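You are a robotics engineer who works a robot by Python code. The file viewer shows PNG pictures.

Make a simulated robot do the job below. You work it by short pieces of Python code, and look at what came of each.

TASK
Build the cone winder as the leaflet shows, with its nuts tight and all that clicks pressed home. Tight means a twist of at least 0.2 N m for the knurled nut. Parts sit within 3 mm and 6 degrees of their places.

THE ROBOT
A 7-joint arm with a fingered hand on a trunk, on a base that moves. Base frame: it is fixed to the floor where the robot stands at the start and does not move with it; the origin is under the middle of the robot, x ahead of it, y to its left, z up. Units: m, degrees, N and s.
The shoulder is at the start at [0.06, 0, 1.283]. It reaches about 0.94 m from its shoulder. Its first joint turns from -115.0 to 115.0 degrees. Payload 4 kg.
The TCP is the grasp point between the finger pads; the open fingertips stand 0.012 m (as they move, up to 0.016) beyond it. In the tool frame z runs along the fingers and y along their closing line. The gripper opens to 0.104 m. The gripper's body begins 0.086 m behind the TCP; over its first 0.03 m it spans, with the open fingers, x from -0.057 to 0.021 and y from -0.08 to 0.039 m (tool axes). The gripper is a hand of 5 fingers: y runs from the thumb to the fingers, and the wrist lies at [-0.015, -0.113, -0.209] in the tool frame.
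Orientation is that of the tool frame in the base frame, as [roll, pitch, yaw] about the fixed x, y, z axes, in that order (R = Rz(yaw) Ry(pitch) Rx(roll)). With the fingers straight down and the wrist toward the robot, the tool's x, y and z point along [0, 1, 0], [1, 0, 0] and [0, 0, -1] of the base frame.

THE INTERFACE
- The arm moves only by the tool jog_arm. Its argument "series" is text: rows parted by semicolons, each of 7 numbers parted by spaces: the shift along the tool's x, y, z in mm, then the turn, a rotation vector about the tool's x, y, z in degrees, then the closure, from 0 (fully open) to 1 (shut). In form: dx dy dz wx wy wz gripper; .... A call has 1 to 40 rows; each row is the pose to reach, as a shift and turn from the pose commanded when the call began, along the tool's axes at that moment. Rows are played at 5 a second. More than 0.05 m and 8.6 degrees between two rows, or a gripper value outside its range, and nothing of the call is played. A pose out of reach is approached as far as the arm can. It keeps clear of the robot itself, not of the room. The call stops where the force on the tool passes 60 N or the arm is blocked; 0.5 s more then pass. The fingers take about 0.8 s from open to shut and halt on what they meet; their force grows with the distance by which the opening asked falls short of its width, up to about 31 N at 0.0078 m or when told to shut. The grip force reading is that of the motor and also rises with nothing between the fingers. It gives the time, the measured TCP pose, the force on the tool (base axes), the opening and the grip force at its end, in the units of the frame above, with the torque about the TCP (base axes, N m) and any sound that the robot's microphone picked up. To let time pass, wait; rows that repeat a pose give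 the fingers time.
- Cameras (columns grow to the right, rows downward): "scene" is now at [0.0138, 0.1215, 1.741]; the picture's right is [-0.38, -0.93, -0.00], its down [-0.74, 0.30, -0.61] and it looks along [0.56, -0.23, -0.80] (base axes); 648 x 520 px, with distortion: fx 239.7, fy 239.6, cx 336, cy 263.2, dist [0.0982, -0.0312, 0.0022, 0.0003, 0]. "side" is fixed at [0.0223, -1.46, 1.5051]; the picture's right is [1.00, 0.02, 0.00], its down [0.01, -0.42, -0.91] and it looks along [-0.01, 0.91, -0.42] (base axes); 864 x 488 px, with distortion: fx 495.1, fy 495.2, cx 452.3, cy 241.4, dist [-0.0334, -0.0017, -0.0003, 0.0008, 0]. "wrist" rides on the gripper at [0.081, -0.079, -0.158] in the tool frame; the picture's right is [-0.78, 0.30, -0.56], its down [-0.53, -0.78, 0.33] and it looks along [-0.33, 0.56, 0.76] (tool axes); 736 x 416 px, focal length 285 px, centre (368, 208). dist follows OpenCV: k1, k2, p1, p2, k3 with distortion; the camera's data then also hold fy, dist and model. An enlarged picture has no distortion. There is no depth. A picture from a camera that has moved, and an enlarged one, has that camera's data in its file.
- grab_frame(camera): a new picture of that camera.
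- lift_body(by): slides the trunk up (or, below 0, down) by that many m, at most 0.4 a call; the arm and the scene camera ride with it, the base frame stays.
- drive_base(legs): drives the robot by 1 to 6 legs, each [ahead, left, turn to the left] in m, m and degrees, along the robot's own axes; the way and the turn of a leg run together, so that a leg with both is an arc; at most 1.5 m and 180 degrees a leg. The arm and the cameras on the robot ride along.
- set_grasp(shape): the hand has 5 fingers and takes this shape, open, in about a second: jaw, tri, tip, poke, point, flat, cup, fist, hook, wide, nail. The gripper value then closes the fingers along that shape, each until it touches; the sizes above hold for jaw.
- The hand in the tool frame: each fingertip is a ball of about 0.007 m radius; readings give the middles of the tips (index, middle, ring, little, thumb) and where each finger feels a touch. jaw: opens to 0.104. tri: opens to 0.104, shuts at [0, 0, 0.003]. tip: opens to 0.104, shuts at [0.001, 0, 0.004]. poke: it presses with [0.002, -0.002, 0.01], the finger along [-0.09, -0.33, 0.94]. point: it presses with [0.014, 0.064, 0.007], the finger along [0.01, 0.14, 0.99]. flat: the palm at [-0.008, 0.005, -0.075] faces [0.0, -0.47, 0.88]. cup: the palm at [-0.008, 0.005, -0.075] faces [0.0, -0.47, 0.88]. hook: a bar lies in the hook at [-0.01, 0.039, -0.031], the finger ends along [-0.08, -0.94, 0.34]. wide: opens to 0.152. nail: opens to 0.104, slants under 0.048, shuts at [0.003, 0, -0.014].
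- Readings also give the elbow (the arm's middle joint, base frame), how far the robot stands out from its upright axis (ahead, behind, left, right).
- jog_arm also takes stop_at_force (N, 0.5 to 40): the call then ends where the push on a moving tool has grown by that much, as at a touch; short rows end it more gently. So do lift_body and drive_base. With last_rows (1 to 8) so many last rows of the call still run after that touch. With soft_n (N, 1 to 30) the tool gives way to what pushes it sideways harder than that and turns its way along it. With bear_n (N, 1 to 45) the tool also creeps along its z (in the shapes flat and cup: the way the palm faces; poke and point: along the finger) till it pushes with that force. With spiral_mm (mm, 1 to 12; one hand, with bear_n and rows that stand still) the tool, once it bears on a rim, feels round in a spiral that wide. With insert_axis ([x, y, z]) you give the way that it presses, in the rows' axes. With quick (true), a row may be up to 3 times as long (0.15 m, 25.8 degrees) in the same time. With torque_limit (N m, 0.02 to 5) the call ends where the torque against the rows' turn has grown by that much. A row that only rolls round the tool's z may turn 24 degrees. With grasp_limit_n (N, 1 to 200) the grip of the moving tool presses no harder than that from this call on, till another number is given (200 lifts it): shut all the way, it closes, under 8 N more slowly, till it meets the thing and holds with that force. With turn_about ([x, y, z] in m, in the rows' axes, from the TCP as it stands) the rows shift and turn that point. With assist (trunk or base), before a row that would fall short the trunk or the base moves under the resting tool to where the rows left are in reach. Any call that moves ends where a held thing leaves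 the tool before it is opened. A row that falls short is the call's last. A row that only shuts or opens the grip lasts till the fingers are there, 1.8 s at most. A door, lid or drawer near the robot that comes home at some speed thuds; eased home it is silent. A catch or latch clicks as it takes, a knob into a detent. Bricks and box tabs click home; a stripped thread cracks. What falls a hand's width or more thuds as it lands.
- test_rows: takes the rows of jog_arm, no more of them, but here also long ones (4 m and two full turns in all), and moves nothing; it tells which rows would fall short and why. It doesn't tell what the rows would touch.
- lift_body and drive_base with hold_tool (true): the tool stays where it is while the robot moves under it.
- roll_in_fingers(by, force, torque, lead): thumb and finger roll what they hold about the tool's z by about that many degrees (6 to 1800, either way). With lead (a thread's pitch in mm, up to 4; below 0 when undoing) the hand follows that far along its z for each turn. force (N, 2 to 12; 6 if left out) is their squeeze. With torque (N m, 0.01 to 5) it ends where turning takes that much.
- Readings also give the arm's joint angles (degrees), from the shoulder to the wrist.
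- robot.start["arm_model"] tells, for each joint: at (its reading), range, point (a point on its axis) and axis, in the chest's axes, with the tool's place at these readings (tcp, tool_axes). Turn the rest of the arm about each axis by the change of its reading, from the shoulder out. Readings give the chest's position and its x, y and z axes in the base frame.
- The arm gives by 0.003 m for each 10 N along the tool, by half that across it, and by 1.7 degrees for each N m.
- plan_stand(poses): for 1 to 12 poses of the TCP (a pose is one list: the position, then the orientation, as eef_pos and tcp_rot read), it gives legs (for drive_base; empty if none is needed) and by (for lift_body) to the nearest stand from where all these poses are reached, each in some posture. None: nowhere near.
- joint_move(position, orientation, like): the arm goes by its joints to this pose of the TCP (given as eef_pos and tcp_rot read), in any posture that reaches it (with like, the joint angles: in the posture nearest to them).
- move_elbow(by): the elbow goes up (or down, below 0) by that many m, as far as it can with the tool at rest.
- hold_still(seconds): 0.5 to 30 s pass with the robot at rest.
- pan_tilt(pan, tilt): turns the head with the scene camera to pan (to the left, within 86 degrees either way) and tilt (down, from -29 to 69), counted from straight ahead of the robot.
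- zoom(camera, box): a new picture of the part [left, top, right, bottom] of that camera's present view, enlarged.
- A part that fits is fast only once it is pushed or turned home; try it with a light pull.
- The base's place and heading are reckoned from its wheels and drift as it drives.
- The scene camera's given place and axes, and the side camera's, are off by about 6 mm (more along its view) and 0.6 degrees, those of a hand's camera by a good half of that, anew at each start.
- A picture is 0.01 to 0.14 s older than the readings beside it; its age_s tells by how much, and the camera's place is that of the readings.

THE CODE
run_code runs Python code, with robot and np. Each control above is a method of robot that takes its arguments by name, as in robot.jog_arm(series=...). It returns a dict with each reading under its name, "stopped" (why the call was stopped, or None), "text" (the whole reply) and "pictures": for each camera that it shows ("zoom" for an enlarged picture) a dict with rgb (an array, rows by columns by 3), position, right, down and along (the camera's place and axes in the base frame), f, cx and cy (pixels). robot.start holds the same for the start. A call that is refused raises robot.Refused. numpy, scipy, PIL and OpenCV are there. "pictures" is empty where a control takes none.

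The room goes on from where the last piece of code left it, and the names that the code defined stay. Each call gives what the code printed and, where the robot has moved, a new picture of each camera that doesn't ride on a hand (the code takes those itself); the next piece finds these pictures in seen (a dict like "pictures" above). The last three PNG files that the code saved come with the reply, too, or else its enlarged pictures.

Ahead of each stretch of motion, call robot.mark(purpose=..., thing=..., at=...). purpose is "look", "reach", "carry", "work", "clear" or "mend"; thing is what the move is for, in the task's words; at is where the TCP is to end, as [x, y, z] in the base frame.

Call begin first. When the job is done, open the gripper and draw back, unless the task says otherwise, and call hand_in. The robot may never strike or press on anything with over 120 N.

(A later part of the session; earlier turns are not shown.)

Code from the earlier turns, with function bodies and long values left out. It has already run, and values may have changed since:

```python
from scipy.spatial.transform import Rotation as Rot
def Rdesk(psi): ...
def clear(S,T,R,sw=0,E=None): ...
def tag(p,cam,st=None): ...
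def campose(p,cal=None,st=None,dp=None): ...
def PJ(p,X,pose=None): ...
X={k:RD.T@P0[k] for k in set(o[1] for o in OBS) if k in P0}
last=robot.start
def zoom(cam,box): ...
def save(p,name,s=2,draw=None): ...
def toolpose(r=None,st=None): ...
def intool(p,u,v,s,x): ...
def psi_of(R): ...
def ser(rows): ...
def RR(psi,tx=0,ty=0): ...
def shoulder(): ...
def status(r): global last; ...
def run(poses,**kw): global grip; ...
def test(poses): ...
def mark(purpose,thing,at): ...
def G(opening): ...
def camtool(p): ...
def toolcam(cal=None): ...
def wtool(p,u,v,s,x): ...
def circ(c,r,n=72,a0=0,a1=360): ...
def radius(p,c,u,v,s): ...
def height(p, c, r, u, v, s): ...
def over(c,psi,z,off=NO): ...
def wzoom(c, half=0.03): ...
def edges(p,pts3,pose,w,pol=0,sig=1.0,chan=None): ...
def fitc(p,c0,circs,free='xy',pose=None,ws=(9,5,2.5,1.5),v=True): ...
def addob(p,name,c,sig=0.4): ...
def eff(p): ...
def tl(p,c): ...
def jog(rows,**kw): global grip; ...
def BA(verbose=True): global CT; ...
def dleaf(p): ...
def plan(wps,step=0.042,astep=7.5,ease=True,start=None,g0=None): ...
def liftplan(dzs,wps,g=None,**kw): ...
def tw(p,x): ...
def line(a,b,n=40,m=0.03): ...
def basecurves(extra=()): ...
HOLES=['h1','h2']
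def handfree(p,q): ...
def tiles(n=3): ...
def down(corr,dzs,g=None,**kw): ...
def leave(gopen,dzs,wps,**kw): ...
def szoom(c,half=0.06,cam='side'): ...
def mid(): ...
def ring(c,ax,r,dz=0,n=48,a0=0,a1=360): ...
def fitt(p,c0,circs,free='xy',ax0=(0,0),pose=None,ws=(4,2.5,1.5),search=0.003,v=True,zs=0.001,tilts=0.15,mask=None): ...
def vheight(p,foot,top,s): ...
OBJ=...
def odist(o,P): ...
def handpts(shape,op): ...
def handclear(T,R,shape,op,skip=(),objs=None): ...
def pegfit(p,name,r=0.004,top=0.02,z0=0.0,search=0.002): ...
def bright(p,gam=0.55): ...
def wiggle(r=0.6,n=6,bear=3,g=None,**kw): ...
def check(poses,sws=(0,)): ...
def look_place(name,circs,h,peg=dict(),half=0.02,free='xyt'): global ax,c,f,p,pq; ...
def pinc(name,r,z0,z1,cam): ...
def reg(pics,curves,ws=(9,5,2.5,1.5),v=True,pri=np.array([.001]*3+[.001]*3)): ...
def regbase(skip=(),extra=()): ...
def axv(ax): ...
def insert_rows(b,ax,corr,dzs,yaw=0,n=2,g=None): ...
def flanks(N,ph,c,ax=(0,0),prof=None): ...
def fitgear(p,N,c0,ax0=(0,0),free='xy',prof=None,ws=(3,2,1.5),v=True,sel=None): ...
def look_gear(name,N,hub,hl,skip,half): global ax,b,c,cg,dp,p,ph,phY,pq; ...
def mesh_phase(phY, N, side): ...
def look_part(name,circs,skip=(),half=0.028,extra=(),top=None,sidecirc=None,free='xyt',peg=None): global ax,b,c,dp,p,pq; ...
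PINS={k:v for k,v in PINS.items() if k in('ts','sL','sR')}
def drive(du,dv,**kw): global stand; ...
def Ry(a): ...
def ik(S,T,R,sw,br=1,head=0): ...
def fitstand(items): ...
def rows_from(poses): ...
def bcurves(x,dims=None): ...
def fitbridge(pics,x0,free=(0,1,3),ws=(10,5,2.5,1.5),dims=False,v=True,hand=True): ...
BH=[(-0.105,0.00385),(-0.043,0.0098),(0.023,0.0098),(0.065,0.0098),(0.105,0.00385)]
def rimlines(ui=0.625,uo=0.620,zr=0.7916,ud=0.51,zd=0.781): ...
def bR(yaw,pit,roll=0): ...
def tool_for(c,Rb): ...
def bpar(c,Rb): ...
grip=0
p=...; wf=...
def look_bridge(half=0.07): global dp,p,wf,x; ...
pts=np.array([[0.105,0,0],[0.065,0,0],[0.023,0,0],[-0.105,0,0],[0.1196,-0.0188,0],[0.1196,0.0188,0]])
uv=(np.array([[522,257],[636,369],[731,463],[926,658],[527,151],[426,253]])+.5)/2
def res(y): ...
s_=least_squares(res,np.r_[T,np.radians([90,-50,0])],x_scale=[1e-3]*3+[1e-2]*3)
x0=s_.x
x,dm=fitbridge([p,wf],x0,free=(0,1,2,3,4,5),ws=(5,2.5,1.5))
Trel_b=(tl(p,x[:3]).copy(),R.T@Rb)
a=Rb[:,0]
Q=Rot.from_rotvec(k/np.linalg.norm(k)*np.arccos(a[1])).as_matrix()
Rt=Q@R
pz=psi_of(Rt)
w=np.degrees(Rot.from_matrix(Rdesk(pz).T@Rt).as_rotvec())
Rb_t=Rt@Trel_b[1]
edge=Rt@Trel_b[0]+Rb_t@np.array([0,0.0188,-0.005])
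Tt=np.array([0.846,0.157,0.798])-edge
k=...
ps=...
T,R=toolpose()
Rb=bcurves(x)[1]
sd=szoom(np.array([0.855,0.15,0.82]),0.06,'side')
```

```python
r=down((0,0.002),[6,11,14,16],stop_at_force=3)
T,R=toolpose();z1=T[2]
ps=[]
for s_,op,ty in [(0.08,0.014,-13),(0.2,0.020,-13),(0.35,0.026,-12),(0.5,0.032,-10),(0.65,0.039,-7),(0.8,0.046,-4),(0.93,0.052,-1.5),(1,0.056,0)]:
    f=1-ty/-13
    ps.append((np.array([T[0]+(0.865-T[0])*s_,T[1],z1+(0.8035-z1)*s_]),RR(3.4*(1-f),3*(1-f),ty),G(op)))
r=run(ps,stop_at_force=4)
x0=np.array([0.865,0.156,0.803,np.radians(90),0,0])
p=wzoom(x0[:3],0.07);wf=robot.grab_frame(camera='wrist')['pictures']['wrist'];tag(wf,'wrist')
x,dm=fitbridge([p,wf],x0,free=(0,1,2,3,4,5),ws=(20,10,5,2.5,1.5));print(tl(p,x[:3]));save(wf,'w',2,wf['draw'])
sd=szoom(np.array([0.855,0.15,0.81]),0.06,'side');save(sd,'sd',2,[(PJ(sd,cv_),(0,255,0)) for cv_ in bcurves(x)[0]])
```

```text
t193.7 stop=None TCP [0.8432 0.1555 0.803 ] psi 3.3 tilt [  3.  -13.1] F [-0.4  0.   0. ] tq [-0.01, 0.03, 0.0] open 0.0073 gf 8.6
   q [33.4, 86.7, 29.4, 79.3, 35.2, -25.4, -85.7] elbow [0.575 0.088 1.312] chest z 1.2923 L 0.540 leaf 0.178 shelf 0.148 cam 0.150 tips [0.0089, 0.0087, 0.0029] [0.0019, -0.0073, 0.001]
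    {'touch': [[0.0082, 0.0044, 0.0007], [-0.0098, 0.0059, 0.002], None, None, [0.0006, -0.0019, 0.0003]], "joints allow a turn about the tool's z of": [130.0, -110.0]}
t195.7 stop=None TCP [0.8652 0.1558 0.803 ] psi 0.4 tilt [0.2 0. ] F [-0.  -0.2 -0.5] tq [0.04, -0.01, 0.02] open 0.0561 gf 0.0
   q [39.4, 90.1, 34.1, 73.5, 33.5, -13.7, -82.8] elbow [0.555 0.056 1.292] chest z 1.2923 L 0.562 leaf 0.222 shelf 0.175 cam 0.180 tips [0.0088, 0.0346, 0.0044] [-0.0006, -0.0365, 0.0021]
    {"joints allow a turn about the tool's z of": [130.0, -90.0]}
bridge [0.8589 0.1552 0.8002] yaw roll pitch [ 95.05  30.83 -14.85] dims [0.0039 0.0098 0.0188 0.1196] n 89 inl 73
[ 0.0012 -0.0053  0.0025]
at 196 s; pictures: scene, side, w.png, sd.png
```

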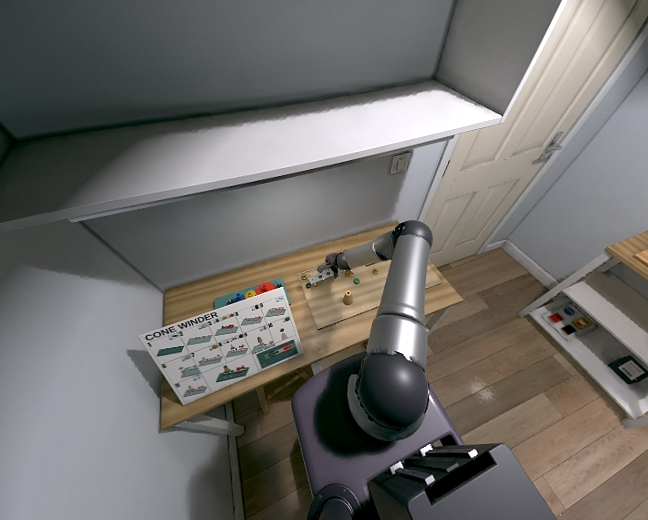

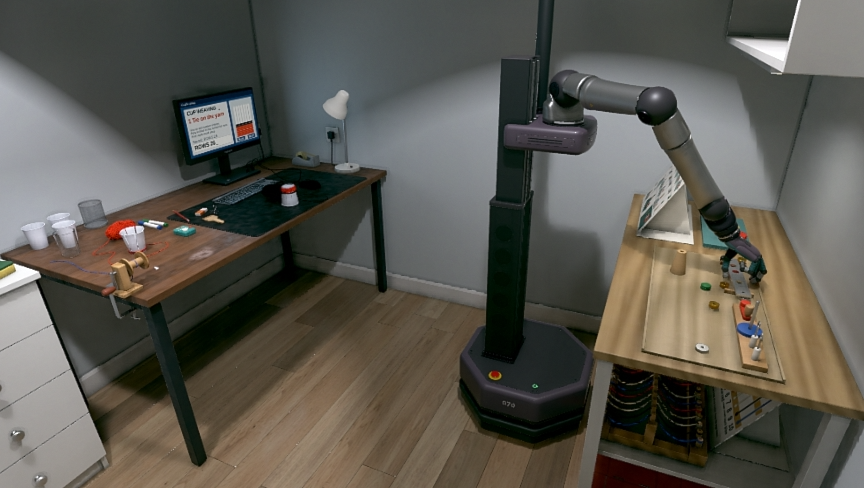

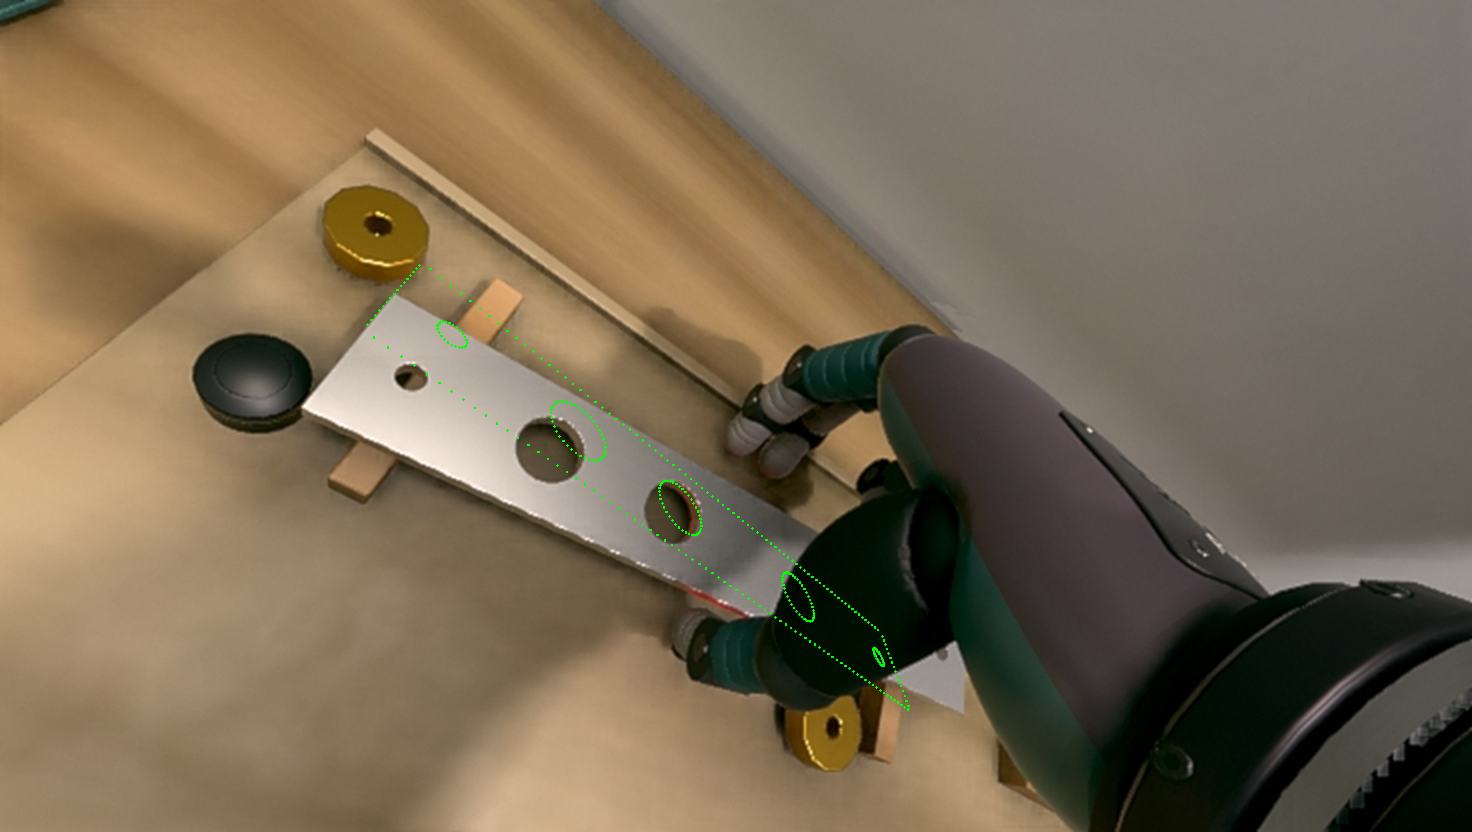

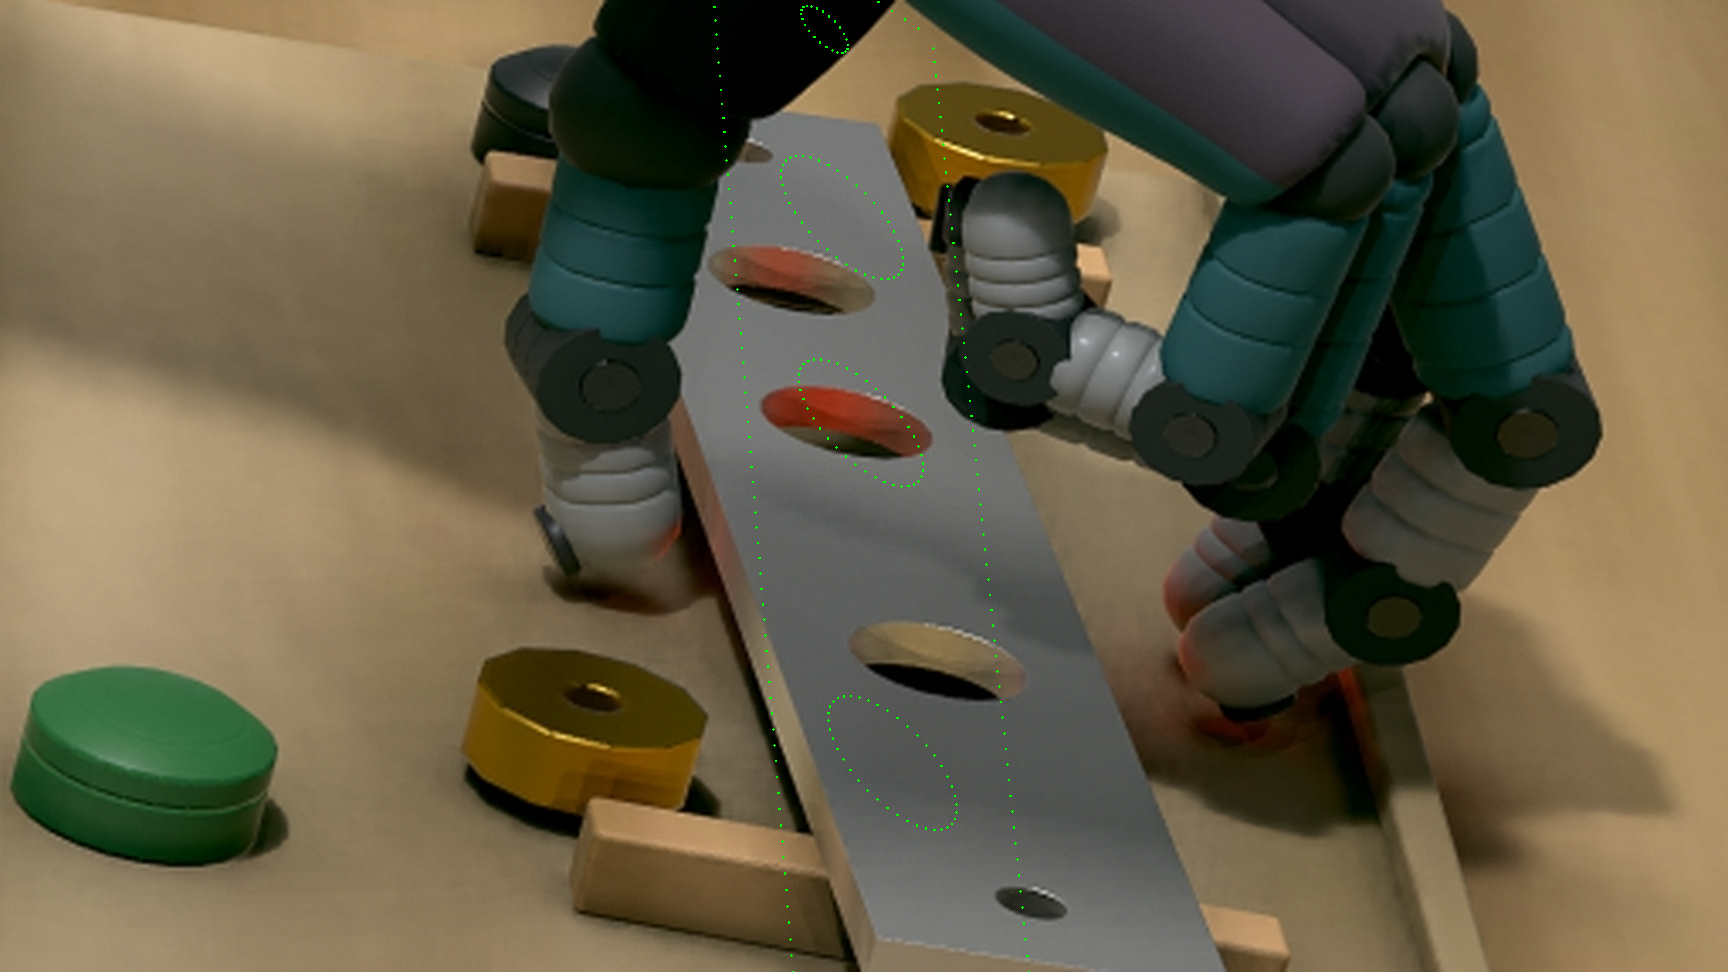

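```python
pts=np.array([[0.105,0,0],[0.065,0,0],[0.023,0,0],[-0.105,0,0],[0.1196,-0.0188,0],[0.1196,0.0188,0]])
uv=(np.array([[411,377],[550,450],[672,512],[942,654],[397,296],[303,410]])+.5)/2
s_=least_squares(lambda y:(PJ(wf,pts@bR(y[2],0,0).T+np.r_[y[:2],0.803])-uv).ravel(),[0.86,0.156,1.6],x_scale=[1e-3,1e-3,1e-2]);x0=np.r_[s_.x[:2],0.803,s_.x[2],0,0];print(x0,np.round(s_.fun,1))
x,dm=fitbridge([p,wf],x0,free=(0,1,2,3,4,5),ws=(5,2.5,1.5));print(tl(p,x[:3]))
x_,dm=fitbridge([p,wf],x0,free=(0,1,2,3),ws=(5,2.5,1.5));print(tl(p,x_[:3]))
save(p,'w',2,p['draw']);print(last['fingertips'])
ft=np.array(last['fingertips']);save(sd,'sd',2,[(PJ(sd,cv_),(0,255,0)) for cv_ in bcurves(x)[0]]+[(PJ(sd,circ(tw(p,ft[k]),0.0003,6)),(255,0,255)) for k in(0,1,4)])
```

```text
[0.8576 0.1559 0.803  1.6297 0.     0.    ] [ 0.2  0.8 -0.2  0.3 -0.8  0.7 -2.2 -0.7 -0.1  0.5  1.  -0.9]
bridge [0.8577 0.1561 0.8049] yaw roll pitch [93.82 -0.95 -0.37] dims [0.0039 0.0098 0.0188 0.1196] n 306 inl 298
[ 0.0022 -0.0066 -0.0021]
bridge [0.8573 0.1562 0.8057] yaw roll pitch [93.67  0.    0.  ] dims [0.0039 0.0098 0.0188 0.1196] n 305 inl 292
[ 0.0023 -0.0069 -0.003 ]
[[0.0088, 0.0346, 0.0044], [-0.0087, 0.0358, 0.0043], [-0.0258, -0.0067, -0.0545], [-0.0365, -0.0086, -0.0615], [-0.0006, -0.0365, 0.0021]]
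at 196 s; pictures: w.png, sd.png
```

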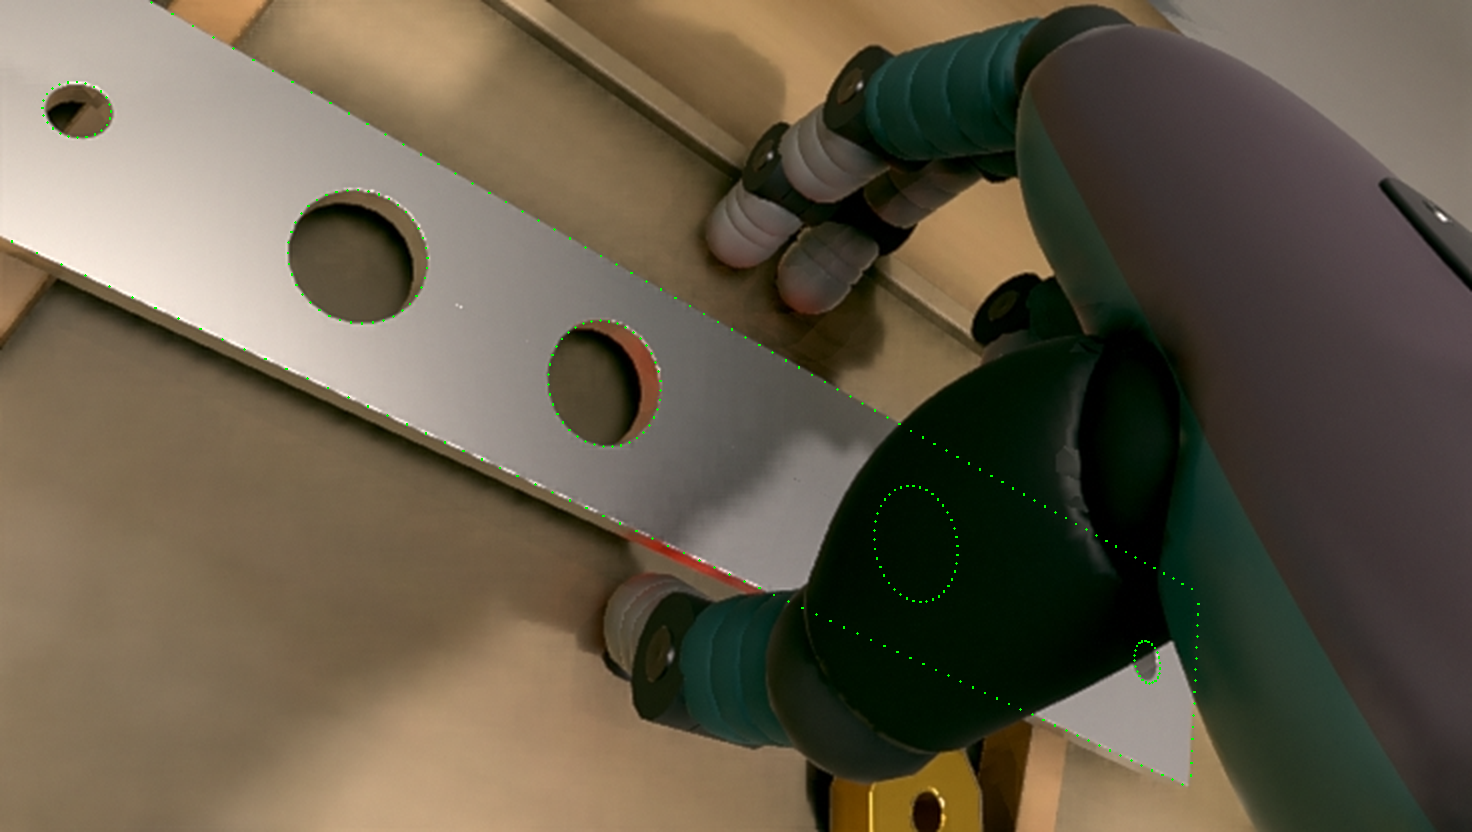

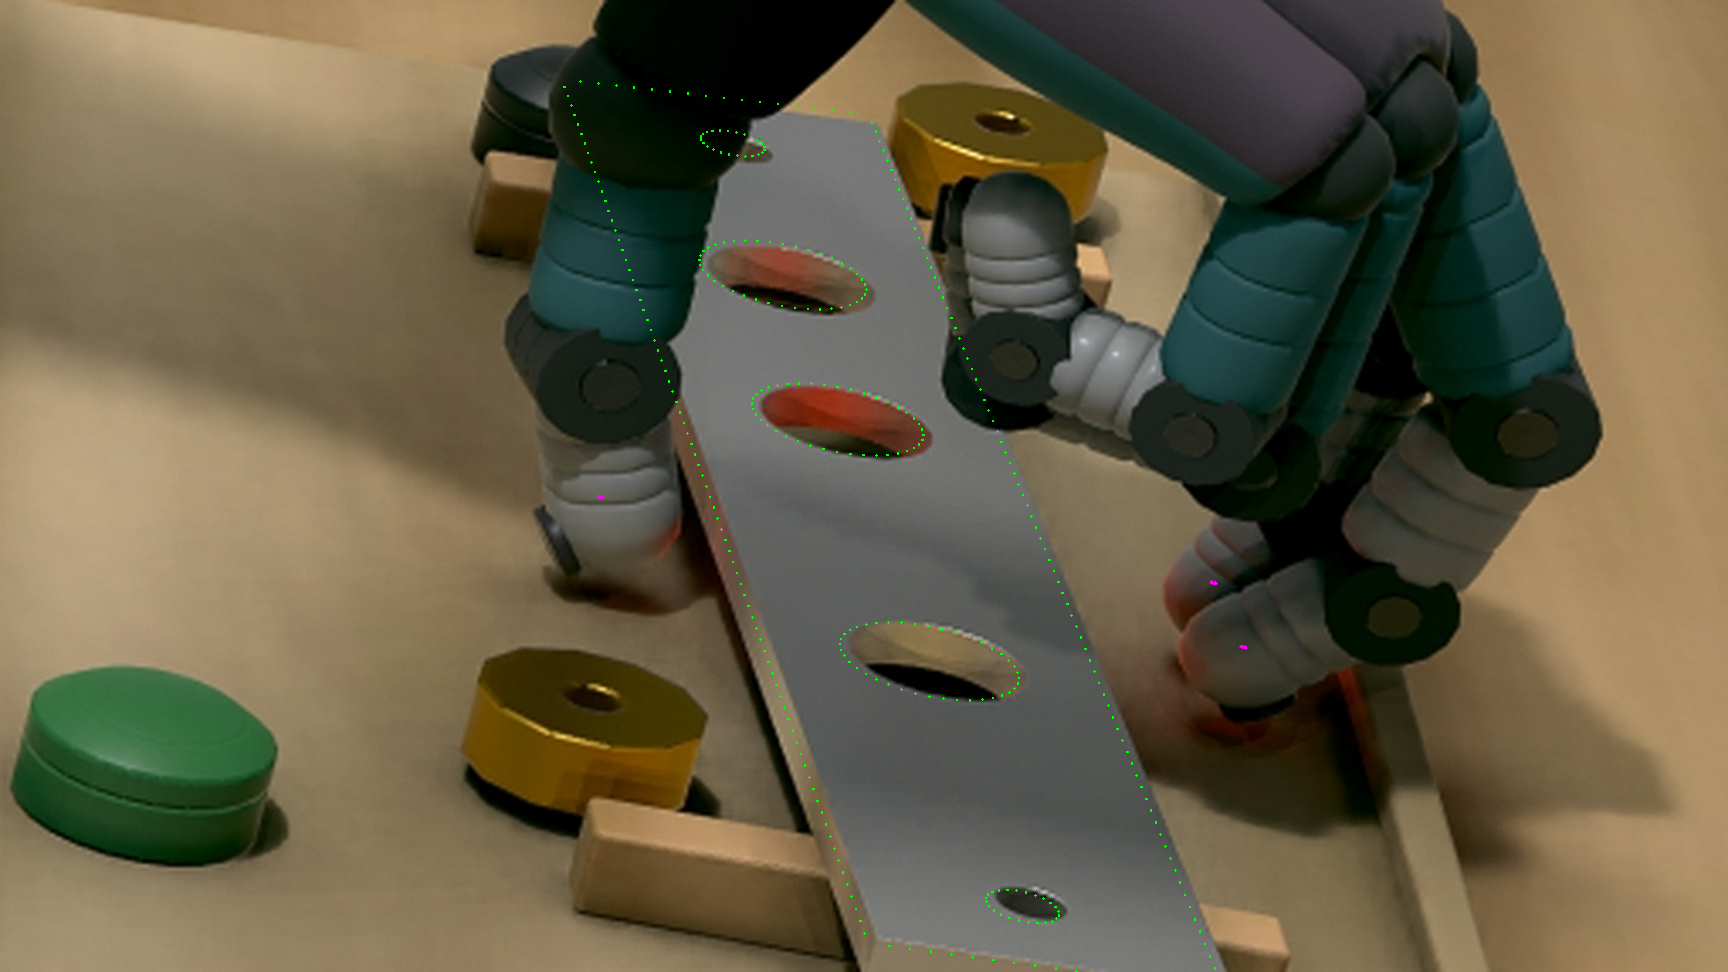

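```python
mark('reach','bridge',(0.859,0.157,0.8055))
g=grip
r=jog([[0.8,-3.5,-1.6,0,0,-2,g],[1.2,-5.6,-2.4,0,0,-3.4,G(0.047)],[1.2,-5.6,-2.4,0,0,-3.4,1]],grasp_limit_n=7);print(r['fingertips'])
T,R=toolpose();Trel_b=(np.array([0.001,-0.001,0.0003]),np.diag([1,-1,-1.]))
look_bridge()
if sum(t is not None for t in r.get('touch',[]))>=3:
    mark('carry','bridge',(0.8744,0.5156,0.832))
    r=down((0,0),[-5,-14,-25,-35]);print(r['fingertips'])
    look_bridge()
save(p,'w',2,p['draw'])
sd=szoom(x[:3],0.04,'side');save(sd,'sd',2,[(PJ(sd,cv_),(0,255,0)) for cv_ in bcurves(x)[0]])
```

```text
t197.7 stop=None TCP [0.8616 0.1564 0.8041] psi 3.7 tilt [-0.   0.5] F [-1.  -0.8  0.6] tq [0.02, -0.01, -0.04] open 0.0325 gf 7.0
   q [40.8, 90.0, 34.5, 74.3, 31.1, -11.2, -83.9] elbow [0.55  0.051 1.291] chest z 1.2922 L 0.561 leaf 0.229 shelf 0.179 cam 0.182 tips [0.0088, 0.0239, 0.0039] [0.0, -0.0261, 0.0033]
    {'touch': [[0.0095, 0.0181, 0.0042], [-0.0081, 0.0175, 0.0034], None, None, [-0.0004, -0.02, 0.0036]], "joints allow a turn about the tool's z of": [130.0, -90.0]}
[[0.0088, 0.0239, 0.0039], [-0.0076, 0.0233, 0.0035], [-0.0245, -0.0074, -0.0576], [-0.036, -0.0082, -0.0647], [0.0, -0.0261, 0.0033]]
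bridge [0.8579 0.1564 0.8038] yaw roll pitch [93.68 -0.95 -0.37] dims [0.0039 0.0098 0.0188 0.1196] n 299 inl 290
in tool [ 0.001  -0.0016 -0.0007]
t199.1 stop=None TCP [0.8606 0.1567 0.8389] psi 3.7 tilt [-0.   0.5] F [-0.1 -0.6 -1.7] tq [0.0, -0.02, -0.04] open 0.0307 gf 7.1
   q [40.8, 84.1, 33.8, 78.9, 35.6, -11.1, -85.1] elbow [0.545 0.053 1.327] chest z 1.2892 L 0.542 leaf 0.227 shelf 0.161 cam 0.173 tips [0.0086, 0.0229, 0.0038] [0.0, -0.0261, 0.0033]
    {'touch': [[0.0083, 0.0175, 0.0038], [-0.0081, 0.0161, 0.0043], None, None, [-0.0004, -0.0206, 0.0024]], "joints allow a turn about the tool's z of": [140.0, -100.0]}
[[0.0086, 0.0229, 0.0038], [-0.0086, 0.0214, 0.0035], [-0.0244, -0.0046, -0.066], [-0.0373, -0.0054, -0.0716], [0.0, -0.0261, 0.0033]]
bridge [0.8582 0.1568 0.8387] yaw roll pitch [93.83 -0.89 -0.17] dims [0.0039 0.0098 0.0188 0.1196] n 303 inl 285
in tool [ 0.0009 -0.0018 -0.    ]
at 199 s; pictures: scene, side, w.png, sd.png
```

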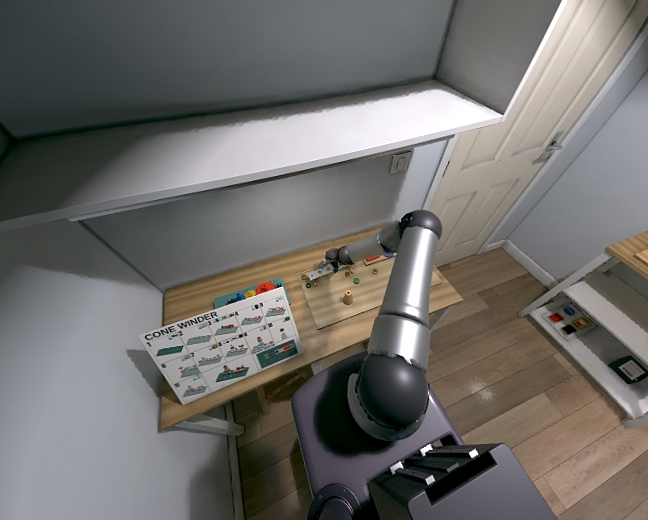

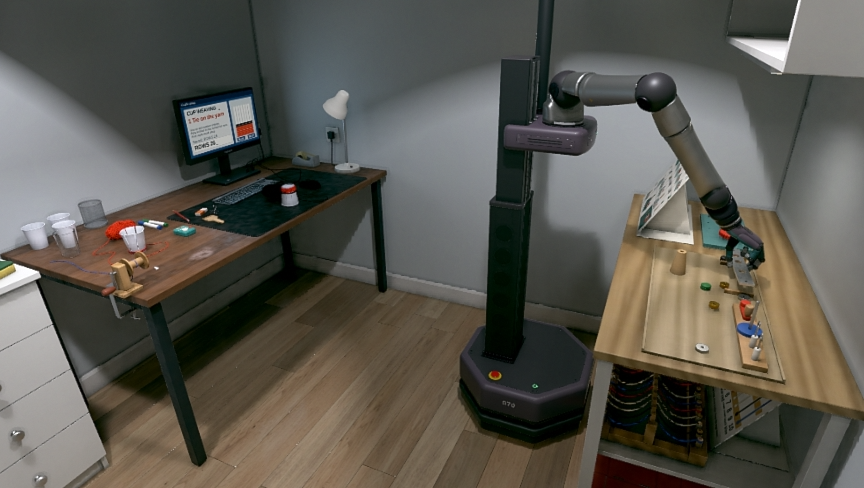

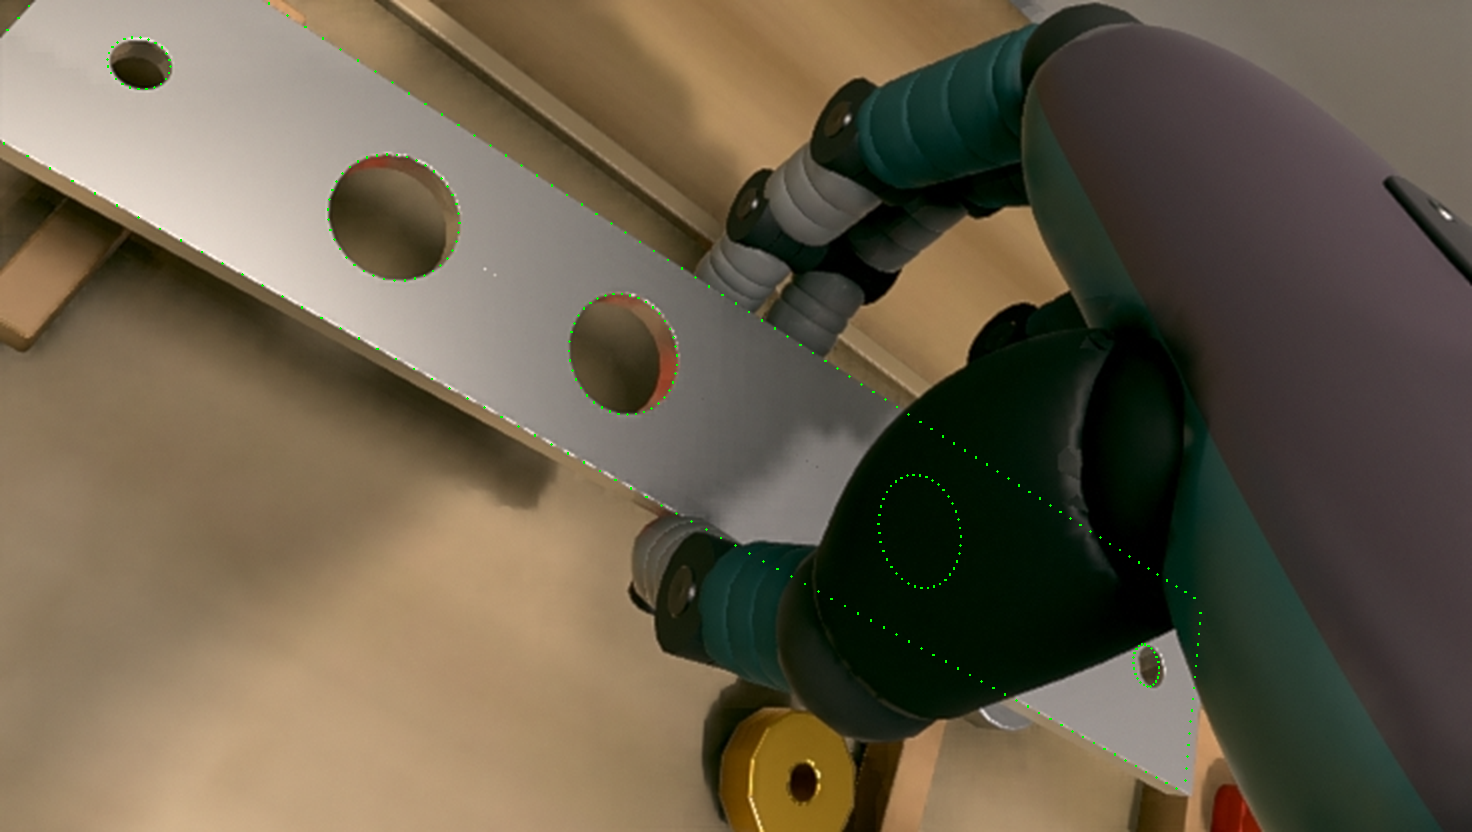

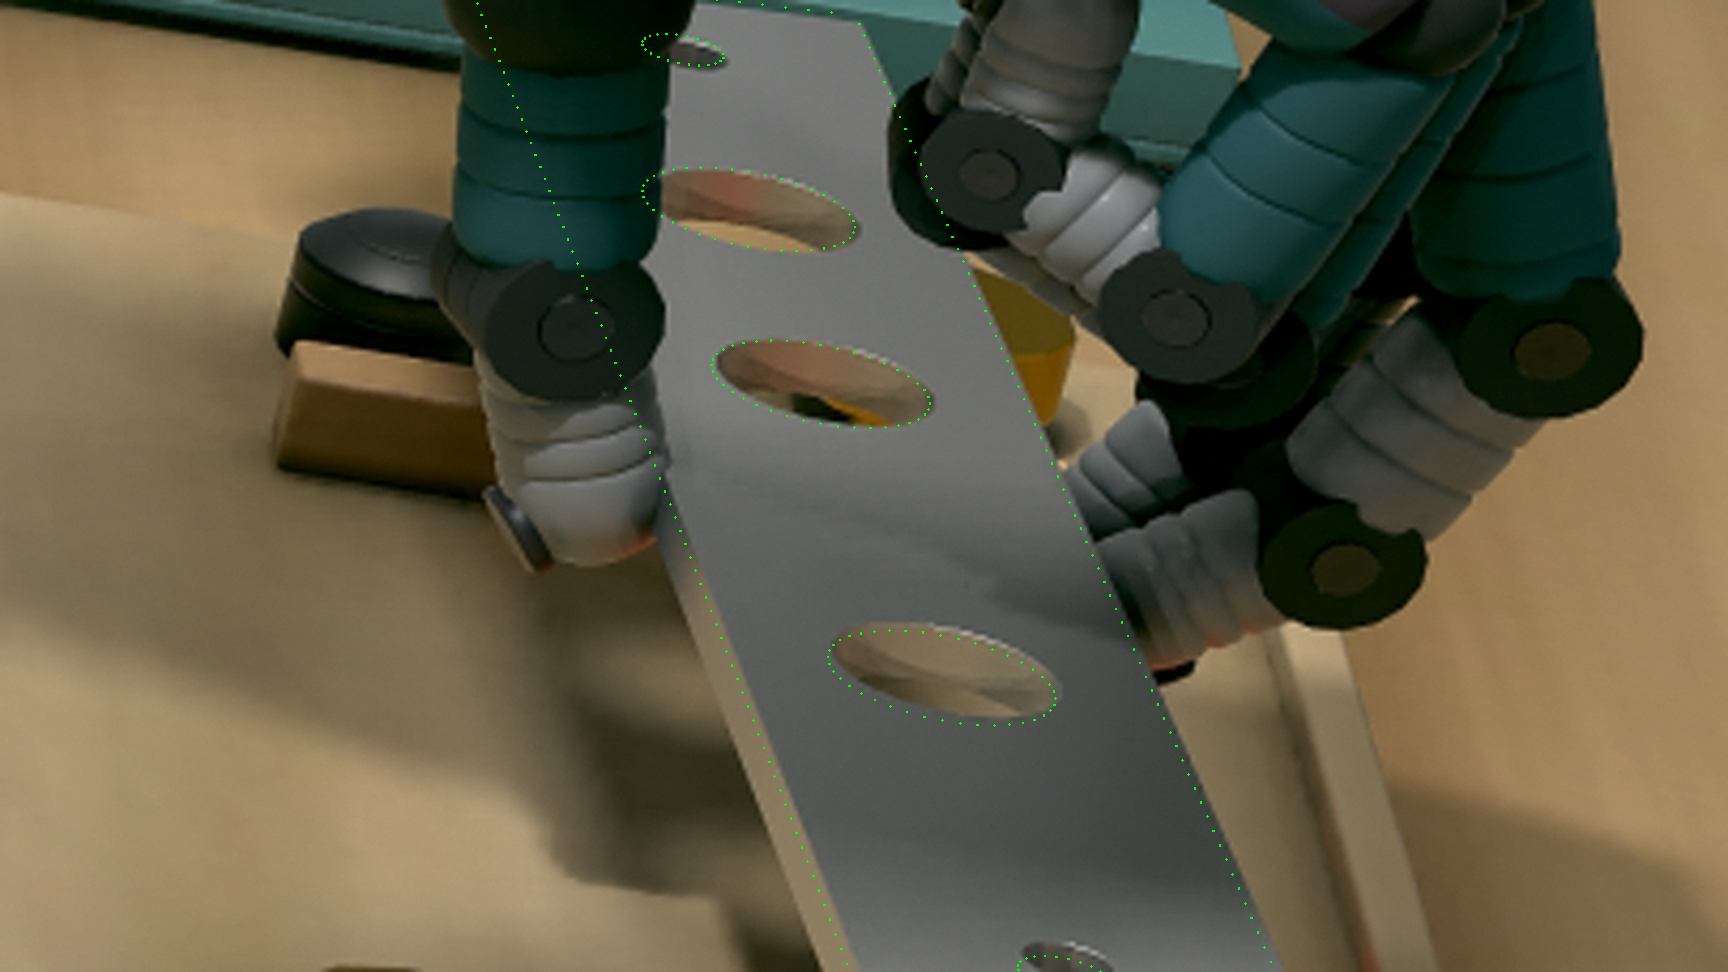

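```python
T,R=toolpose();Trel_b=(tl(p,x[:3]).copy(),R.T@bcurves(x)[1])
ps=plan([(0.868,0.21,0.868,2,1,0.8,0.5),(0.875,0.38,0.882,0,1,2,0.5),(0.876,0.49,0.872,-0.45,1,2,0.5),(0.876,0.5147,0.857,-0.45,1,2,0.5)],step=0.04)
check(ps,(0,30));r=test(ps)
r=run(ps)
look_bridge()
ts_=tiles();cam=campose(ts_[0])[0]
dp=reg(ts_,basecurves([c_ for c_ in pinc('ts',*PINS['ts'],cam)]))
for q_ in(p,wf): q_['dp']=dp
x,dm=fitbridge([p,wf],x,free=(0,1,2,3,4,5),ws=(5,2.5,1.5));Rb=bcurves(x)[1]
print('holes',np.array([[s_,0,-0.005] for s_,_ in BH])@Rb.T+x[:3])
save(wf,'w',2,wf['draw']+[(PJ(wf,c_),(255,0,0)) for c_ in basecurves()+[circ([*X['sL'][:2],0.818],0.009,30),circ([*X['aB'][:2],0.8425],0.009,30),circ([*X['sL'][:2],0.838],0.003,16)]])
sd=szoom(np.array([0.874,0.5,0.84]),0.05,'side');save(sd,'sd',2,[(PJ(sd,cv_),(0,255,0)) for cv_ in bcurves(x)[0]])
```

```text
sw 0 rows 11 Lmax 0.576  forearm-leaflet 0.025  shelf 0.071  cam 0.081
sw 30 rows 11 Lmax 0.576  forearm-leaflet 0.025  shelf 0.076  cam 0.081
test: every row is in reach
fingertips at the last pose, as now bent (base frame): [[1.029, 0.154, 0.851], [1.022, 0.139, 0.851], [0.993, 0.132, 0.922], [0.987, 0.122, 0.927], [0.98, 0.165, 0.854]]
t202.3 stop=None TCP [0.8756 0.5161 0.8567] psi -0.6 tilt [2.2 0. ] F [ 0.2  0.1 -0.4] tq [-0.02, 0.0, 0.01] open 0.0304 gf 7.1
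   q [-1.7, 85.7, 39.1, 69.6, 66.0, -37.9, -81.2] elbow [0.633 0.29  1.315] chest z 1.2887 L 0.575 leaf 0.026 shelf 0.098 cam 0.087 tips [0.0089, 0.0231, 0.0038] [0.0, -0.0261, 0.0033]
    {'touch': [[0.0087, 0.0176, 0.0039], [-0.0088, 0.0185, 0.005], None, None, [-0.0002, -0.0202, 0.0024]], "joints allow a turn about the tool's z of": [80.0, -30.0]}
bridge [0.8729 0.5171 0.8545] yaw roll pitch [89.53  1.67 -1.53] dims [0.0039 0.0098 0.0188 0.1196] n 290 inl 276
in tool [ 0.0007 -0.0013 -0.0002]
reg dp [ 1.49 -0.66 -0.15] [-0.011  0.148  0.063] n 106 inl 101 med 0.24
bridge [0.872  0.5162 0.8574] yaw roll pitch [89.14 -6.41 -0.7 ] dims [0.0039 0.0098 0.0188 0.1196] n 217 inl 189
holes [[0.8711 0.4113 0.8512]
 [0.872  0.4733 0.8519]
 [0.8729 0.5393 0.8528]
 [0.8735 0.5813 0.8533]
 [0.8741 0.6212 0.8538]]
at 202 s; pictures: scene, side, w.png, sd.png
```

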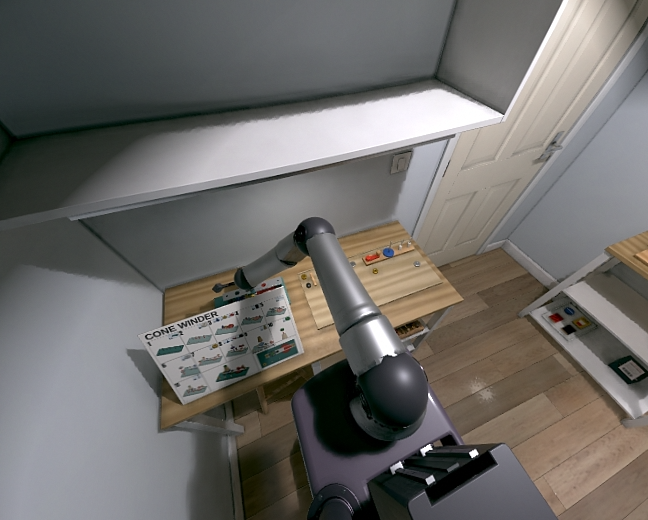

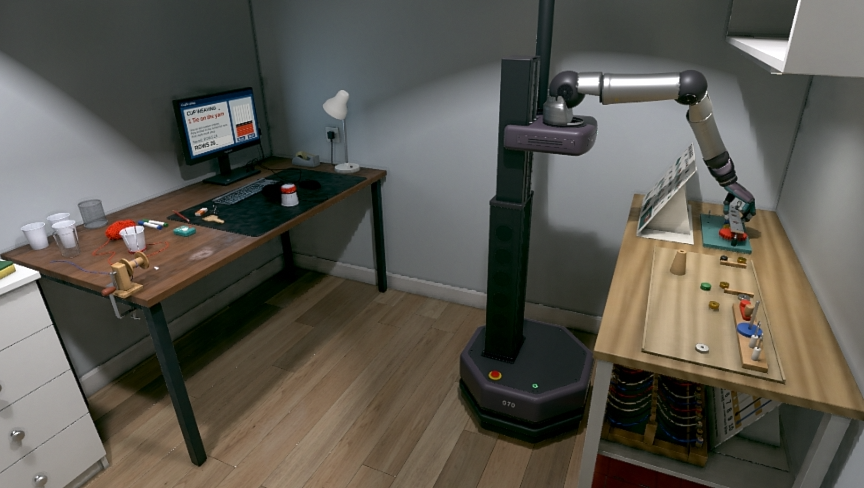

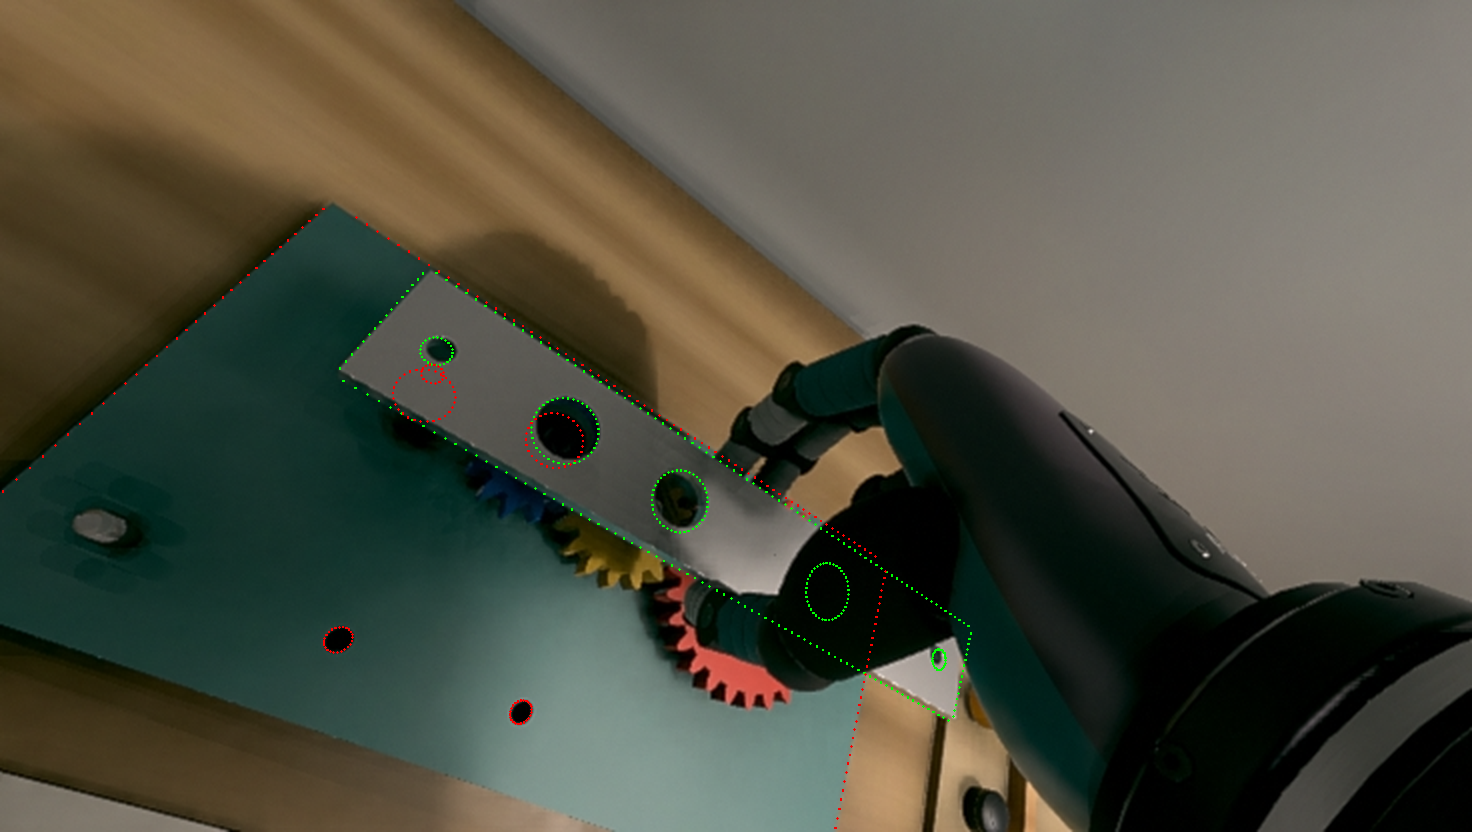

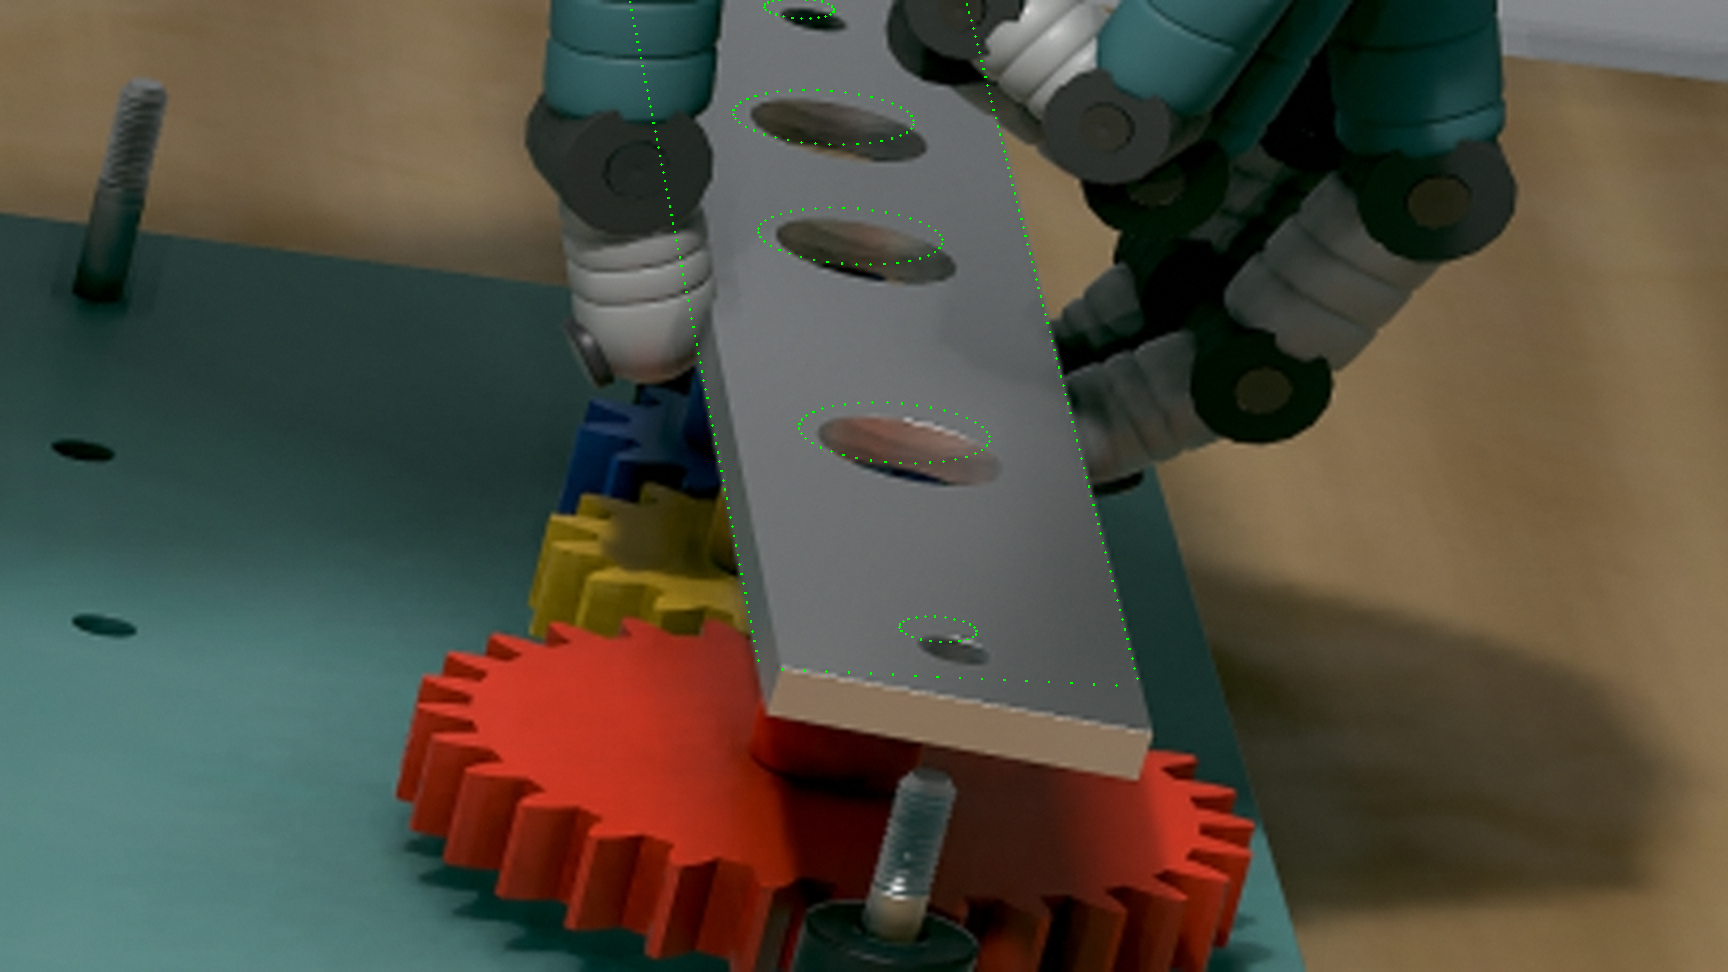

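```python
def bridge_now(p,wf):
    c=tw(p,Trel_b[0]);Rb=np.stack([tw(p,Trel_b[0]+Trel_b[1][:,k])-c for k in range(3)],1)
    return fitbridge([p,wf],bpar(c,Rb),free=(0,1,2,3,4,5),ws=(4,2.5,1.5))[0]
x=bridge_now(p,wf);Rb=bcurves(x)[1];print('in tool',tl(p,x[:3]))
H=np.array([[s_,0,-0.005] for s_,_ in BH])@Rb.T+x[:3]
for h,k in zip(H,('sR','aR','aY','aB','sL')): print(k,np.round(h,4),'off mm',np.round((h-X[k])[:2]*1e3,2))
cam=campose(sd)[0]
ref=[circ(X[k],0.0036,24) for k in HOLES]+pinc('ts',*PINS['ts'],cam)+pinc('sR',0.003,0.025,0.041,cam)+[circ([*X['sR'][:2],0.818],0.009,30),circ([*X['sR'][:2],0.838],0.002,12)]
save(sd,'sd',2,[(PJ(sd,cv_),(0,255,0)) for cv_ in bcurves(x)[0]]+[(PJ(sd,c_),(255,0,255)) for c_ in ref])
save(bright(p),'w',2,p['draw']+[(PJ(p,c_),(255,0,0)) for c_ in [circ([*X['sL'][:2],0.7947],0.009,30),circ([*X['aB'][:2],0.8425],0.009,30),circ([*X['aB'][:2],0.8425],0.0044,20),circ([*X['aY'][:2],0.833],0.004,20)]])
```

```text
bridge [0.8737 0.516  0.8563] yaw roll pitch [89.38  1.7  -1.28] dims [0.0039 0.0098 0.0188 0.1196] n 284 inl 267
in tool [ 0.0008 -0.0015 -0.0005]
sR [0.8724 0.4111 0.8489] off mm [-1.35  0.41]
aR [0.8731 0.4731 0.8503] off mm [-1.01  0.36]
aY [0.8738 0.5391 0.8518] off mm [-0.86  0.45]
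aB [0.8743 0.5811 0.8527] off mm [-0.62  0.54]
sL [0.8748 0.6211 0.8536] off mm [-0.7   0.34]
at 202 s; pictures: sd.png, w.png
```

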